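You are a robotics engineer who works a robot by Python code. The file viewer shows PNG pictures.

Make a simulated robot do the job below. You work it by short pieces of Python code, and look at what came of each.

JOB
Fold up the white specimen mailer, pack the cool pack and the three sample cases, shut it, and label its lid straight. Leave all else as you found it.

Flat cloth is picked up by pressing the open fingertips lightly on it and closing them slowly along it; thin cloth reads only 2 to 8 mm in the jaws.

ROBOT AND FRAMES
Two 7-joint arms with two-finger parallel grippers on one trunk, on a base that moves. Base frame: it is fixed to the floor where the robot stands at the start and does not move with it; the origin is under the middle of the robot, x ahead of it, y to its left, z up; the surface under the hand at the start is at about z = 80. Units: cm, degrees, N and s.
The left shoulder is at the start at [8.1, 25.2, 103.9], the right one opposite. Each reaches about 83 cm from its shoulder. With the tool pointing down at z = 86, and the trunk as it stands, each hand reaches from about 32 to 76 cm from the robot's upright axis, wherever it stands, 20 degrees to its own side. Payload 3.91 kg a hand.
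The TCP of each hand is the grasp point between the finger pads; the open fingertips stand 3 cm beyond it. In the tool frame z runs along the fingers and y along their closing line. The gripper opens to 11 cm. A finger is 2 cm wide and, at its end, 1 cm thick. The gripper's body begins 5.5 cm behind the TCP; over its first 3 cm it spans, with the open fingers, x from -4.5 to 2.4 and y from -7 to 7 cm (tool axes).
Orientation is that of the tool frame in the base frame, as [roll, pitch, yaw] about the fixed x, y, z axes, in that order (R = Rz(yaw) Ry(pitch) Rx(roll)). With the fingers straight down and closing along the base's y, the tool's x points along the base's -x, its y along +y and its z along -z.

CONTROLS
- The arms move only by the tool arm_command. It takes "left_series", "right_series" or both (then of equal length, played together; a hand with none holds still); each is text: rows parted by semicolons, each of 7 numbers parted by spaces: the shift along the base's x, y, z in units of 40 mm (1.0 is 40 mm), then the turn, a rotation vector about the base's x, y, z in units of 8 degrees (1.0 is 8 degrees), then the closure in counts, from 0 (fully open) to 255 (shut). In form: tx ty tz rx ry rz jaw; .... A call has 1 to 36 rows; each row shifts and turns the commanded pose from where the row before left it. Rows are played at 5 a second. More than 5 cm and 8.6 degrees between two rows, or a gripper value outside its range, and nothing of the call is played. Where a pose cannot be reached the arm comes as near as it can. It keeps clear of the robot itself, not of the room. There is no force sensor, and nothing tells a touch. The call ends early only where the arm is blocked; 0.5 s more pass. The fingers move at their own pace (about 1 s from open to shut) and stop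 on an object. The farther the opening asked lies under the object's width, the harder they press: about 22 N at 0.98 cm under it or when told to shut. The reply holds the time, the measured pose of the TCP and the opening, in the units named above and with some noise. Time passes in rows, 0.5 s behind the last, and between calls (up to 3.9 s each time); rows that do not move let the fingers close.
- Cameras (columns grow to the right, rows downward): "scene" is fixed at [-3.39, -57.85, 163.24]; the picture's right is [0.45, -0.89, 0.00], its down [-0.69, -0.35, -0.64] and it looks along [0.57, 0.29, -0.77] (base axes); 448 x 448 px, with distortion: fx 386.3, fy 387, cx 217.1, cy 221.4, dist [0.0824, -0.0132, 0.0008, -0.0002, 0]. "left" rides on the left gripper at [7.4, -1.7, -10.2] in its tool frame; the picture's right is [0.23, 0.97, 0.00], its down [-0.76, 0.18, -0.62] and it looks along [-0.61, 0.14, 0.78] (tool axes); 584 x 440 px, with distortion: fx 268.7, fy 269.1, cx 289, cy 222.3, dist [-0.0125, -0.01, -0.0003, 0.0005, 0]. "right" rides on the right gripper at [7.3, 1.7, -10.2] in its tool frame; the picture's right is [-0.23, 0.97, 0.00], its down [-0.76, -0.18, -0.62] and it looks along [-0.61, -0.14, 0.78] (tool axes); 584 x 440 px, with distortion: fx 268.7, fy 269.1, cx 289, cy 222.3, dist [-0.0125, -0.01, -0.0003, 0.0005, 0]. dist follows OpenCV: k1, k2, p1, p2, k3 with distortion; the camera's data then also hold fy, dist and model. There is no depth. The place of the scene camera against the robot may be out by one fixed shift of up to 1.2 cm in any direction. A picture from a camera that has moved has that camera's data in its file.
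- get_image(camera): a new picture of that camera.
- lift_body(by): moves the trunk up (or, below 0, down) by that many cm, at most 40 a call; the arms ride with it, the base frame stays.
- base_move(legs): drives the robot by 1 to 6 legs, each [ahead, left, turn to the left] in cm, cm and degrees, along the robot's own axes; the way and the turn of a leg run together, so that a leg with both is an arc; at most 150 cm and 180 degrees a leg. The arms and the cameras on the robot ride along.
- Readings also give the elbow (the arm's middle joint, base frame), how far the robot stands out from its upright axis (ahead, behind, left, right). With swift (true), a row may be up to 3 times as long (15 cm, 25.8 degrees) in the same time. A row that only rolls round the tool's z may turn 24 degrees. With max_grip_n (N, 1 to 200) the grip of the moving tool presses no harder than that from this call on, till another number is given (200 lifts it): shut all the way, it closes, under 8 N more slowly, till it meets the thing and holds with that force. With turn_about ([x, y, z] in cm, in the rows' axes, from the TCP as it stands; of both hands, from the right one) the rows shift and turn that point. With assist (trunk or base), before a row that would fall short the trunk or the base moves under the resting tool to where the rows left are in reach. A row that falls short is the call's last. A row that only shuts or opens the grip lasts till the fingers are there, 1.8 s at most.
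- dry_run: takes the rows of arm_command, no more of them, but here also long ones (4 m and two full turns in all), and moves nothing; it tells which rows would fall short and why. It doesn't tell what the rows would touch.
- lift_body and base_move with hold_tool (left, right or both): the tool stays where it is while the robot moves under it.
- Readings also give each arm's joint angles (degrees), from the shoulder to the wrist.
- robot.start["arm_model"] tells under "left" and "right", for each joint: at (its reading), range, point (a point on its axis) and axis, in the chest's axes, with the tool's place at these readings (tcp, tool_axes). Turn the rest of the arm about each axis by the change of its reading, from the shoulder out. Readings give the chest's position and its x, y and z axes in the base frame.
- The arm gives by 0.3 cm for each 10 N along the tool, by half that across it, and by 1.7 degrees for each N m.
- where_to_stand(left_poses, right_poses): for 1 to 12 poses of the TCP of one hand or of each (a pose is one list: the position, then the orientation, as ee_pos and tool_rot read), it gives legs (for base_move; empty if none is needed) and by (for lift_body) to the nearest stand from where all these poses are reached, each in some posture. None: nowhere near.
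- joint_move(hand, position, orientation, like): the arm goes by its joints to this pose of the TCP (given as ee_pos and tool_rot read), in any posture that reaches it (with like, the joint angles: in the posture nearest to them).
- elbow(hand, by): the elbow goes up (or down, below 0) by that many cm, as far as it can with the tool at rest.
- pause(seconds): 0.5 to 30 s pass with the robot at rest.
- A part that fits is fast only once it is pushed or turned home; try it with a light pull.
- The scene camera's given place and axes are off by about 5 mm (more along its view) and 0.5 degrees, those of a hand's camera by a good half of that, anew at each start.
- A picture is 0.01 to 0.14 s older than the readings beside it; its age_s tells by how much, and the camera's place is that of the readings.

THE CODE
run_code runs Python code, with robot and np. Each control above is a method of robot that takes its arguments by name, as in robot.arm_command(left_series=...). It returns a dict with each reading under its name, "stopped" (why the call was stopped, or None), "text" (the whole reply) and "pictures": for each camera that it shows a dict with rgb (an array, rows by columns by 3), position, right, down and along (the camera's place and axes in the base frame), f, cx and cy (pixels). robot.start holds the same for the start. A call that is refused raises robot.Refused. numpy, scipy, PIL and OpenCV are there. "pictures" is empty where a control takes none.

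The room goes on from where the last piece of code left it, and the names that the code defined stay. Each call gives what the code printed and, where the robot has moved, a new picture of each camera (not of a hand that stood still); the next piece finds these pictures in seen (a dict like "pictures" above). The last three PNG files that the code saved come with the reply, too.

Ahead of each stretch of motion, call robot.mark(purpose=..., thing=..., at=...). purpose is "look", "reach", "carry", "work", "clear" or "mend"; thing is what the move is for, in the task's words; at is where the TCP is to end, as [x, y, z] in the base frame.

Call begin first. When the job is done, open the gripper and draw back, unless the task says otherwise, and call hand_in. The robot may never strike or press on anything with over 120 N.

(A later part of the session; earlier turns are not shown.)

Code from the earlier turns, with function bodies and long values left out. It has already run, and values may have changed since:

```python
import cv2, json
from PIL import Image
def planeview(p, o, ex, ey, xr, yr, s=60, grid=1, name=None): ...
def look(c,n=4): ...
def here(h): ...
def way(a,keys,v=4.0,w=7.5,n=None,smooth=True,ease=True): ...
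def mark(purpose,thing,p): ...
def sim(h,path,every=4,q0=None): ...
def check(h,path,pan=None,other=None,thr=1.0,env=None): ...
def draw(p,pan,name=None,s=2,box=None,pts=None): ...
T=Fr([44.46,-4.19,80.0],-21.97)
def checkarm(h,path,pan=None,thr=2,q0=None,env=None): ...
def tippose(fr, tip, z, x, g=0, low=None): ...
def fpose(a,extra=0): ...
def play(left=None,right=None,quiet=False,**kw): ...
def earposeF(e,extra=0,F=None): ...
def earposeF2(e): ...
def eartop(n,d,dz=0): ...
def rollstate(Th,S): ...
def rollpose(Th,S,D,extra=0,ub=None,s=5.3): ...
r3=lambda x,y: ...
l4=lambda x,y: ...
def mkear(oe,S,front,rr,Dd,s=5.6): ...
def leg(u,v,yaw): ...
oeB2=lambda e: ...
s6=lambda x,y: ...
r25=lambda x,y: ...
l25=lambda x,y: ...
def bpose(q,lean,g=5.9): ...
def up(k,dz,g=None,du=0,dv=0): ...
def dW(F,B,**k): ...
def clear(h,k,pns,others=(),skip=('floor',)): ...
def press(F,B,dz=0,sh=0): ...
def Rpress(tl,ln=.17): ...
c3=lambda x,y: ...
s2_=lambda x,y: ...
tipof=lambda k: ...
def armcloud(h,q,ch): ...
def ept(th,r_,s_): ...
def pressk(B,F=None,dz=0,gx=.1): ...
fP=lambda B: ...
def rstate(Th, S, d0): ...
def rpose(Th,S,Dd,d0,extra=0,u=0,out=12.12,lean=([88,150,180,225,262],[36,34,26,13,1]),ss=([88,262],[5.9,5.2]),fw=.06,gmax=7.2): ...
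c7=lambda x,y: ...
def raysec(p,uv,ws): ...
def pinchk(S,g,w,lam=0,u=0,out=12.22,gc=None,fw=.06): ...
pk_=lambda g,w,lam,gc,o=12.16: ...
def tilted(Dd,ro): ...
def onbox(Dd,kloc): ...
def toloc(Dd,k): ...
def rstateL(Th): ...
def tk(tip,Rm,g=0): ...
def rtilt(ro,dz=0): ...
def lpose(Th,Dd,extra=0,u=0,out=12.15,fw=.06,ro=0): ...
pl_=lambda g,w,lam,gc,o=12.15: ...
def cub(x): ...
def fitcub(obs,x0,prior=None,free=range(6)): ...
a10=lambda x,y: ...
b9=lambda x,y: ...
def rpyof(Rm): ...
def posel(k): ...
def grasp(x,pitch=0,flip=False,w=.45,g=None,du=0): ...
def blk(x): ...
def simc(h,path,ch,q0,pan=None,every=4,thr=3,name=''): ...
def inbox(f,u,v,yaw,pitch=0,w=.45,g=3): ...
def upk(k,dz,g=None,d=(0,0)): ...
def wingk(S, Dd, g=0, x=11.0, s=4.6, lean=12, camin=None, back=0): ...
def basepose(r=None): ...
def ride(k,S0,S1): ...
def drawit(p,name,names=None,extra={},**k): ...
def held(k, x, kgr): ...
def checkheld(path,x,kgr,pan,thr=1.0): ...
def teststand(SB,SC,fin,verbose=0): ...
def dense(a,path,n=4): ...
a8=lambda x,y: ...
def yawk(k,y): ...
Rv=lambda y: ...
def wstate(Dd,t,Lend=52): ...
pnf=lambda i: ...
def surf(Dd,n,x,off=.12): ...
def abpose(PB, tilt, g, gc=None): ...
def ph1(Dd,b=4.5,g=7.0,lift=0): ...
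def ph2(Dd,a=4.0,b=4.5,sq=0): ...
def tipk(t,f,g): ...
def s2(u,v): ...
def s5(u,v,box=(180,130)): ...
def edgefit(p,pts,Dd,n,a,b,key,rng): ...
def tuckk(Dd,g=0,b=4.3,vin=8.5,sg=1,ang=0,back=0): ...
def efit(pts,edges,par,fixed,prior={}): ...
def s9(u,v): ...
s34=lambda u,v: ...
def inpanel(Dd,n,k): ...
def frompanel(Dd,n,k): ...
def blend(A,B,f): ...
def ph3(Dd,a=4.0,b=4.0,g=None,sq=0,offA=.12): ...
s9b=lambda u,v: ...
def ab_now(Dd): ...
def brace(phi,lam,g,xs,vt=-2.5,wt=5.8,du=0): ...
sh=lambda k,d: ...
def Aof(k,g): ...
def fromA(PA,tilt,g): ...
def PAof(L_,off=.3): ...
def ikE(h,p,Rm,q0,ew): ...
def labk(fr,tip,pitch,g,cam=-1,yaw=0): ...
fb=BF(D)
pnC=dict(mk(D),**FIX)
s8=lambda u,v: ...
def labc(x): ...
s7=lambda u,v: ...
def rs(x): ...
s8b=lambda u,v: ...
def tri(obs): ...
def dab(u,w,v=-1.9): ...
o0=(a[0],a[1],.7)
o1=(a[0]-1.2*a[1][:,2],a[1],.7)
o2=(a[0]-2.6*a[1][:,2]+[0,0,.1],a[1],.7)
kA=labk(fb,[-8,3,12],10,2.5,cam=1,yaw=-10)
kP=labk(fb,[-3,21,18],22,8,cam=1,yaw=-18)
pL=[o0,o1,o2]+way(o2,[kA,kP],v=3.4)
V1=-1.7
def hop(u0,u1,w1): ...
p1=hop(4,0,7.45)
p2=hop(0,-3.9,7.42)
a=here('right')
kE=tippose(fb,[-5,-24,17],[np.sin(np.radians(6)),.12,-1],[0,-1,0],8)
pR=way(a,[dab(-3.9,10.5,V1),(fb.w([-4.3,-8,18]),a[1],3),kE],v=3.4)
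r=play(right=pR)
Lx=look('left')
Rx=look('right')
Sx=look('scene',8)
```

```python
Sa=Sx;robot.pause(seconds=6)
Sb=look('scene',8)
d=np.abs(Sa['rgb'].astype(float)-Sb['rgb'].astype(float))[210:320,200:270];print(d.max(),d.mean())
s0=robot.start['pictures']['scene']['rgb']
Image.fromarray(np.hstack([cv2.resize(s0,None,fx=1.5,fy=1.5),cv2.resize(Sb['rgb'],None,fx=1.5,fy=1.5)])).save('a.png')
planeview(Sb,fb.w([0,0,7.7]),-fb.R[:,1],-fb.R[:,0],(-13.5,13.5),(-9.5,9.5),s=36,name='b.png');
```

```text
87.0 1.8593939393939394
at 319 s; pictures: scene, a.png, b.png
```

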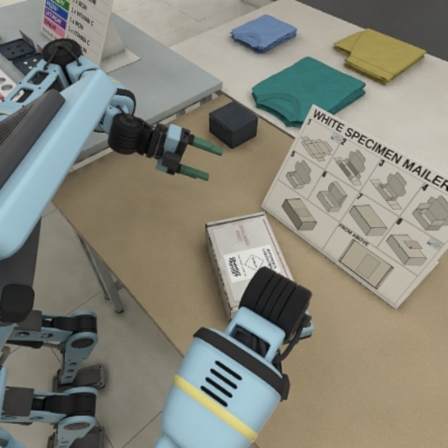

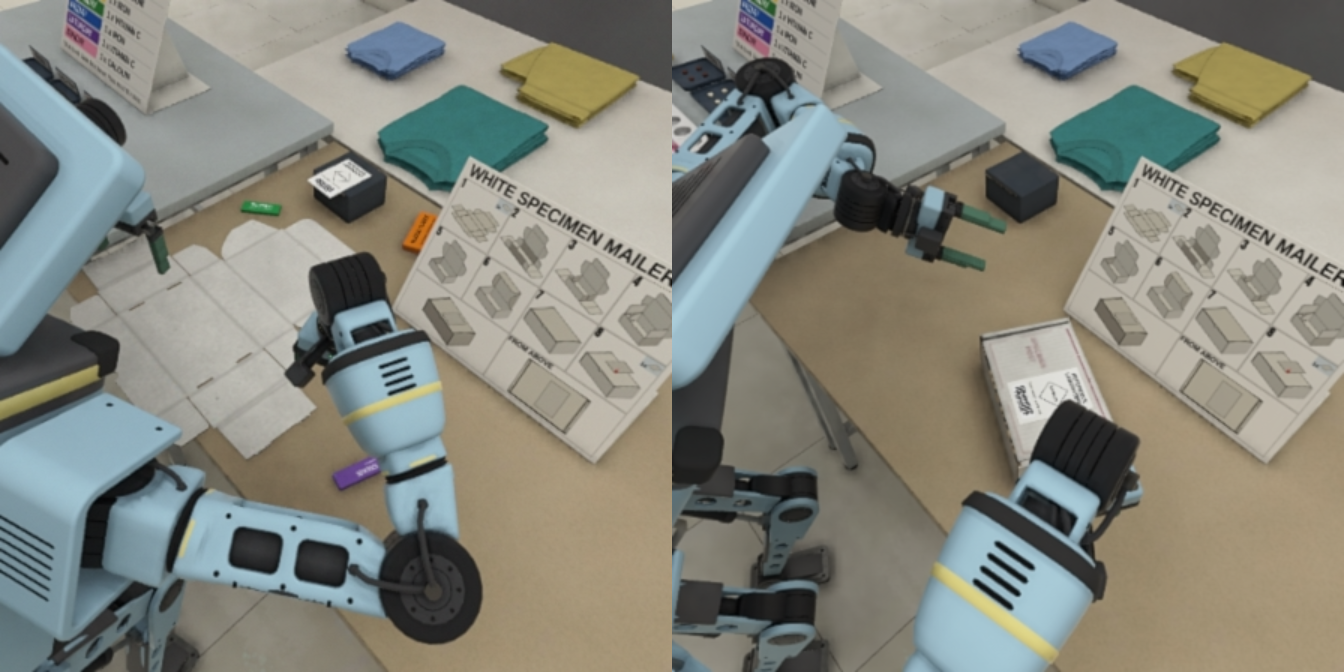

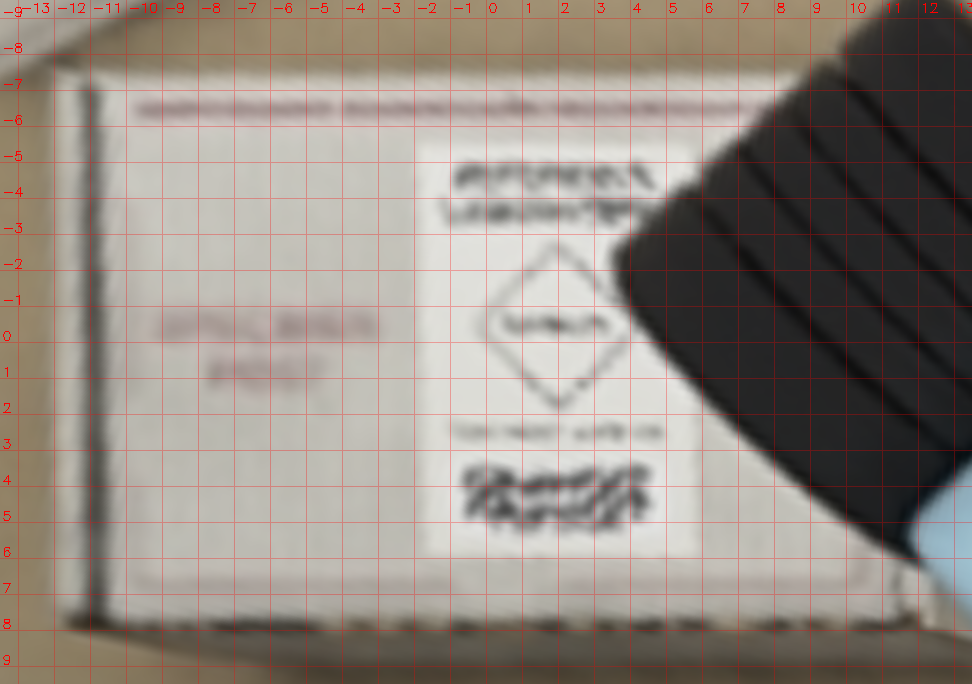

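Request:
hand_in()

```text
Handed in.
```

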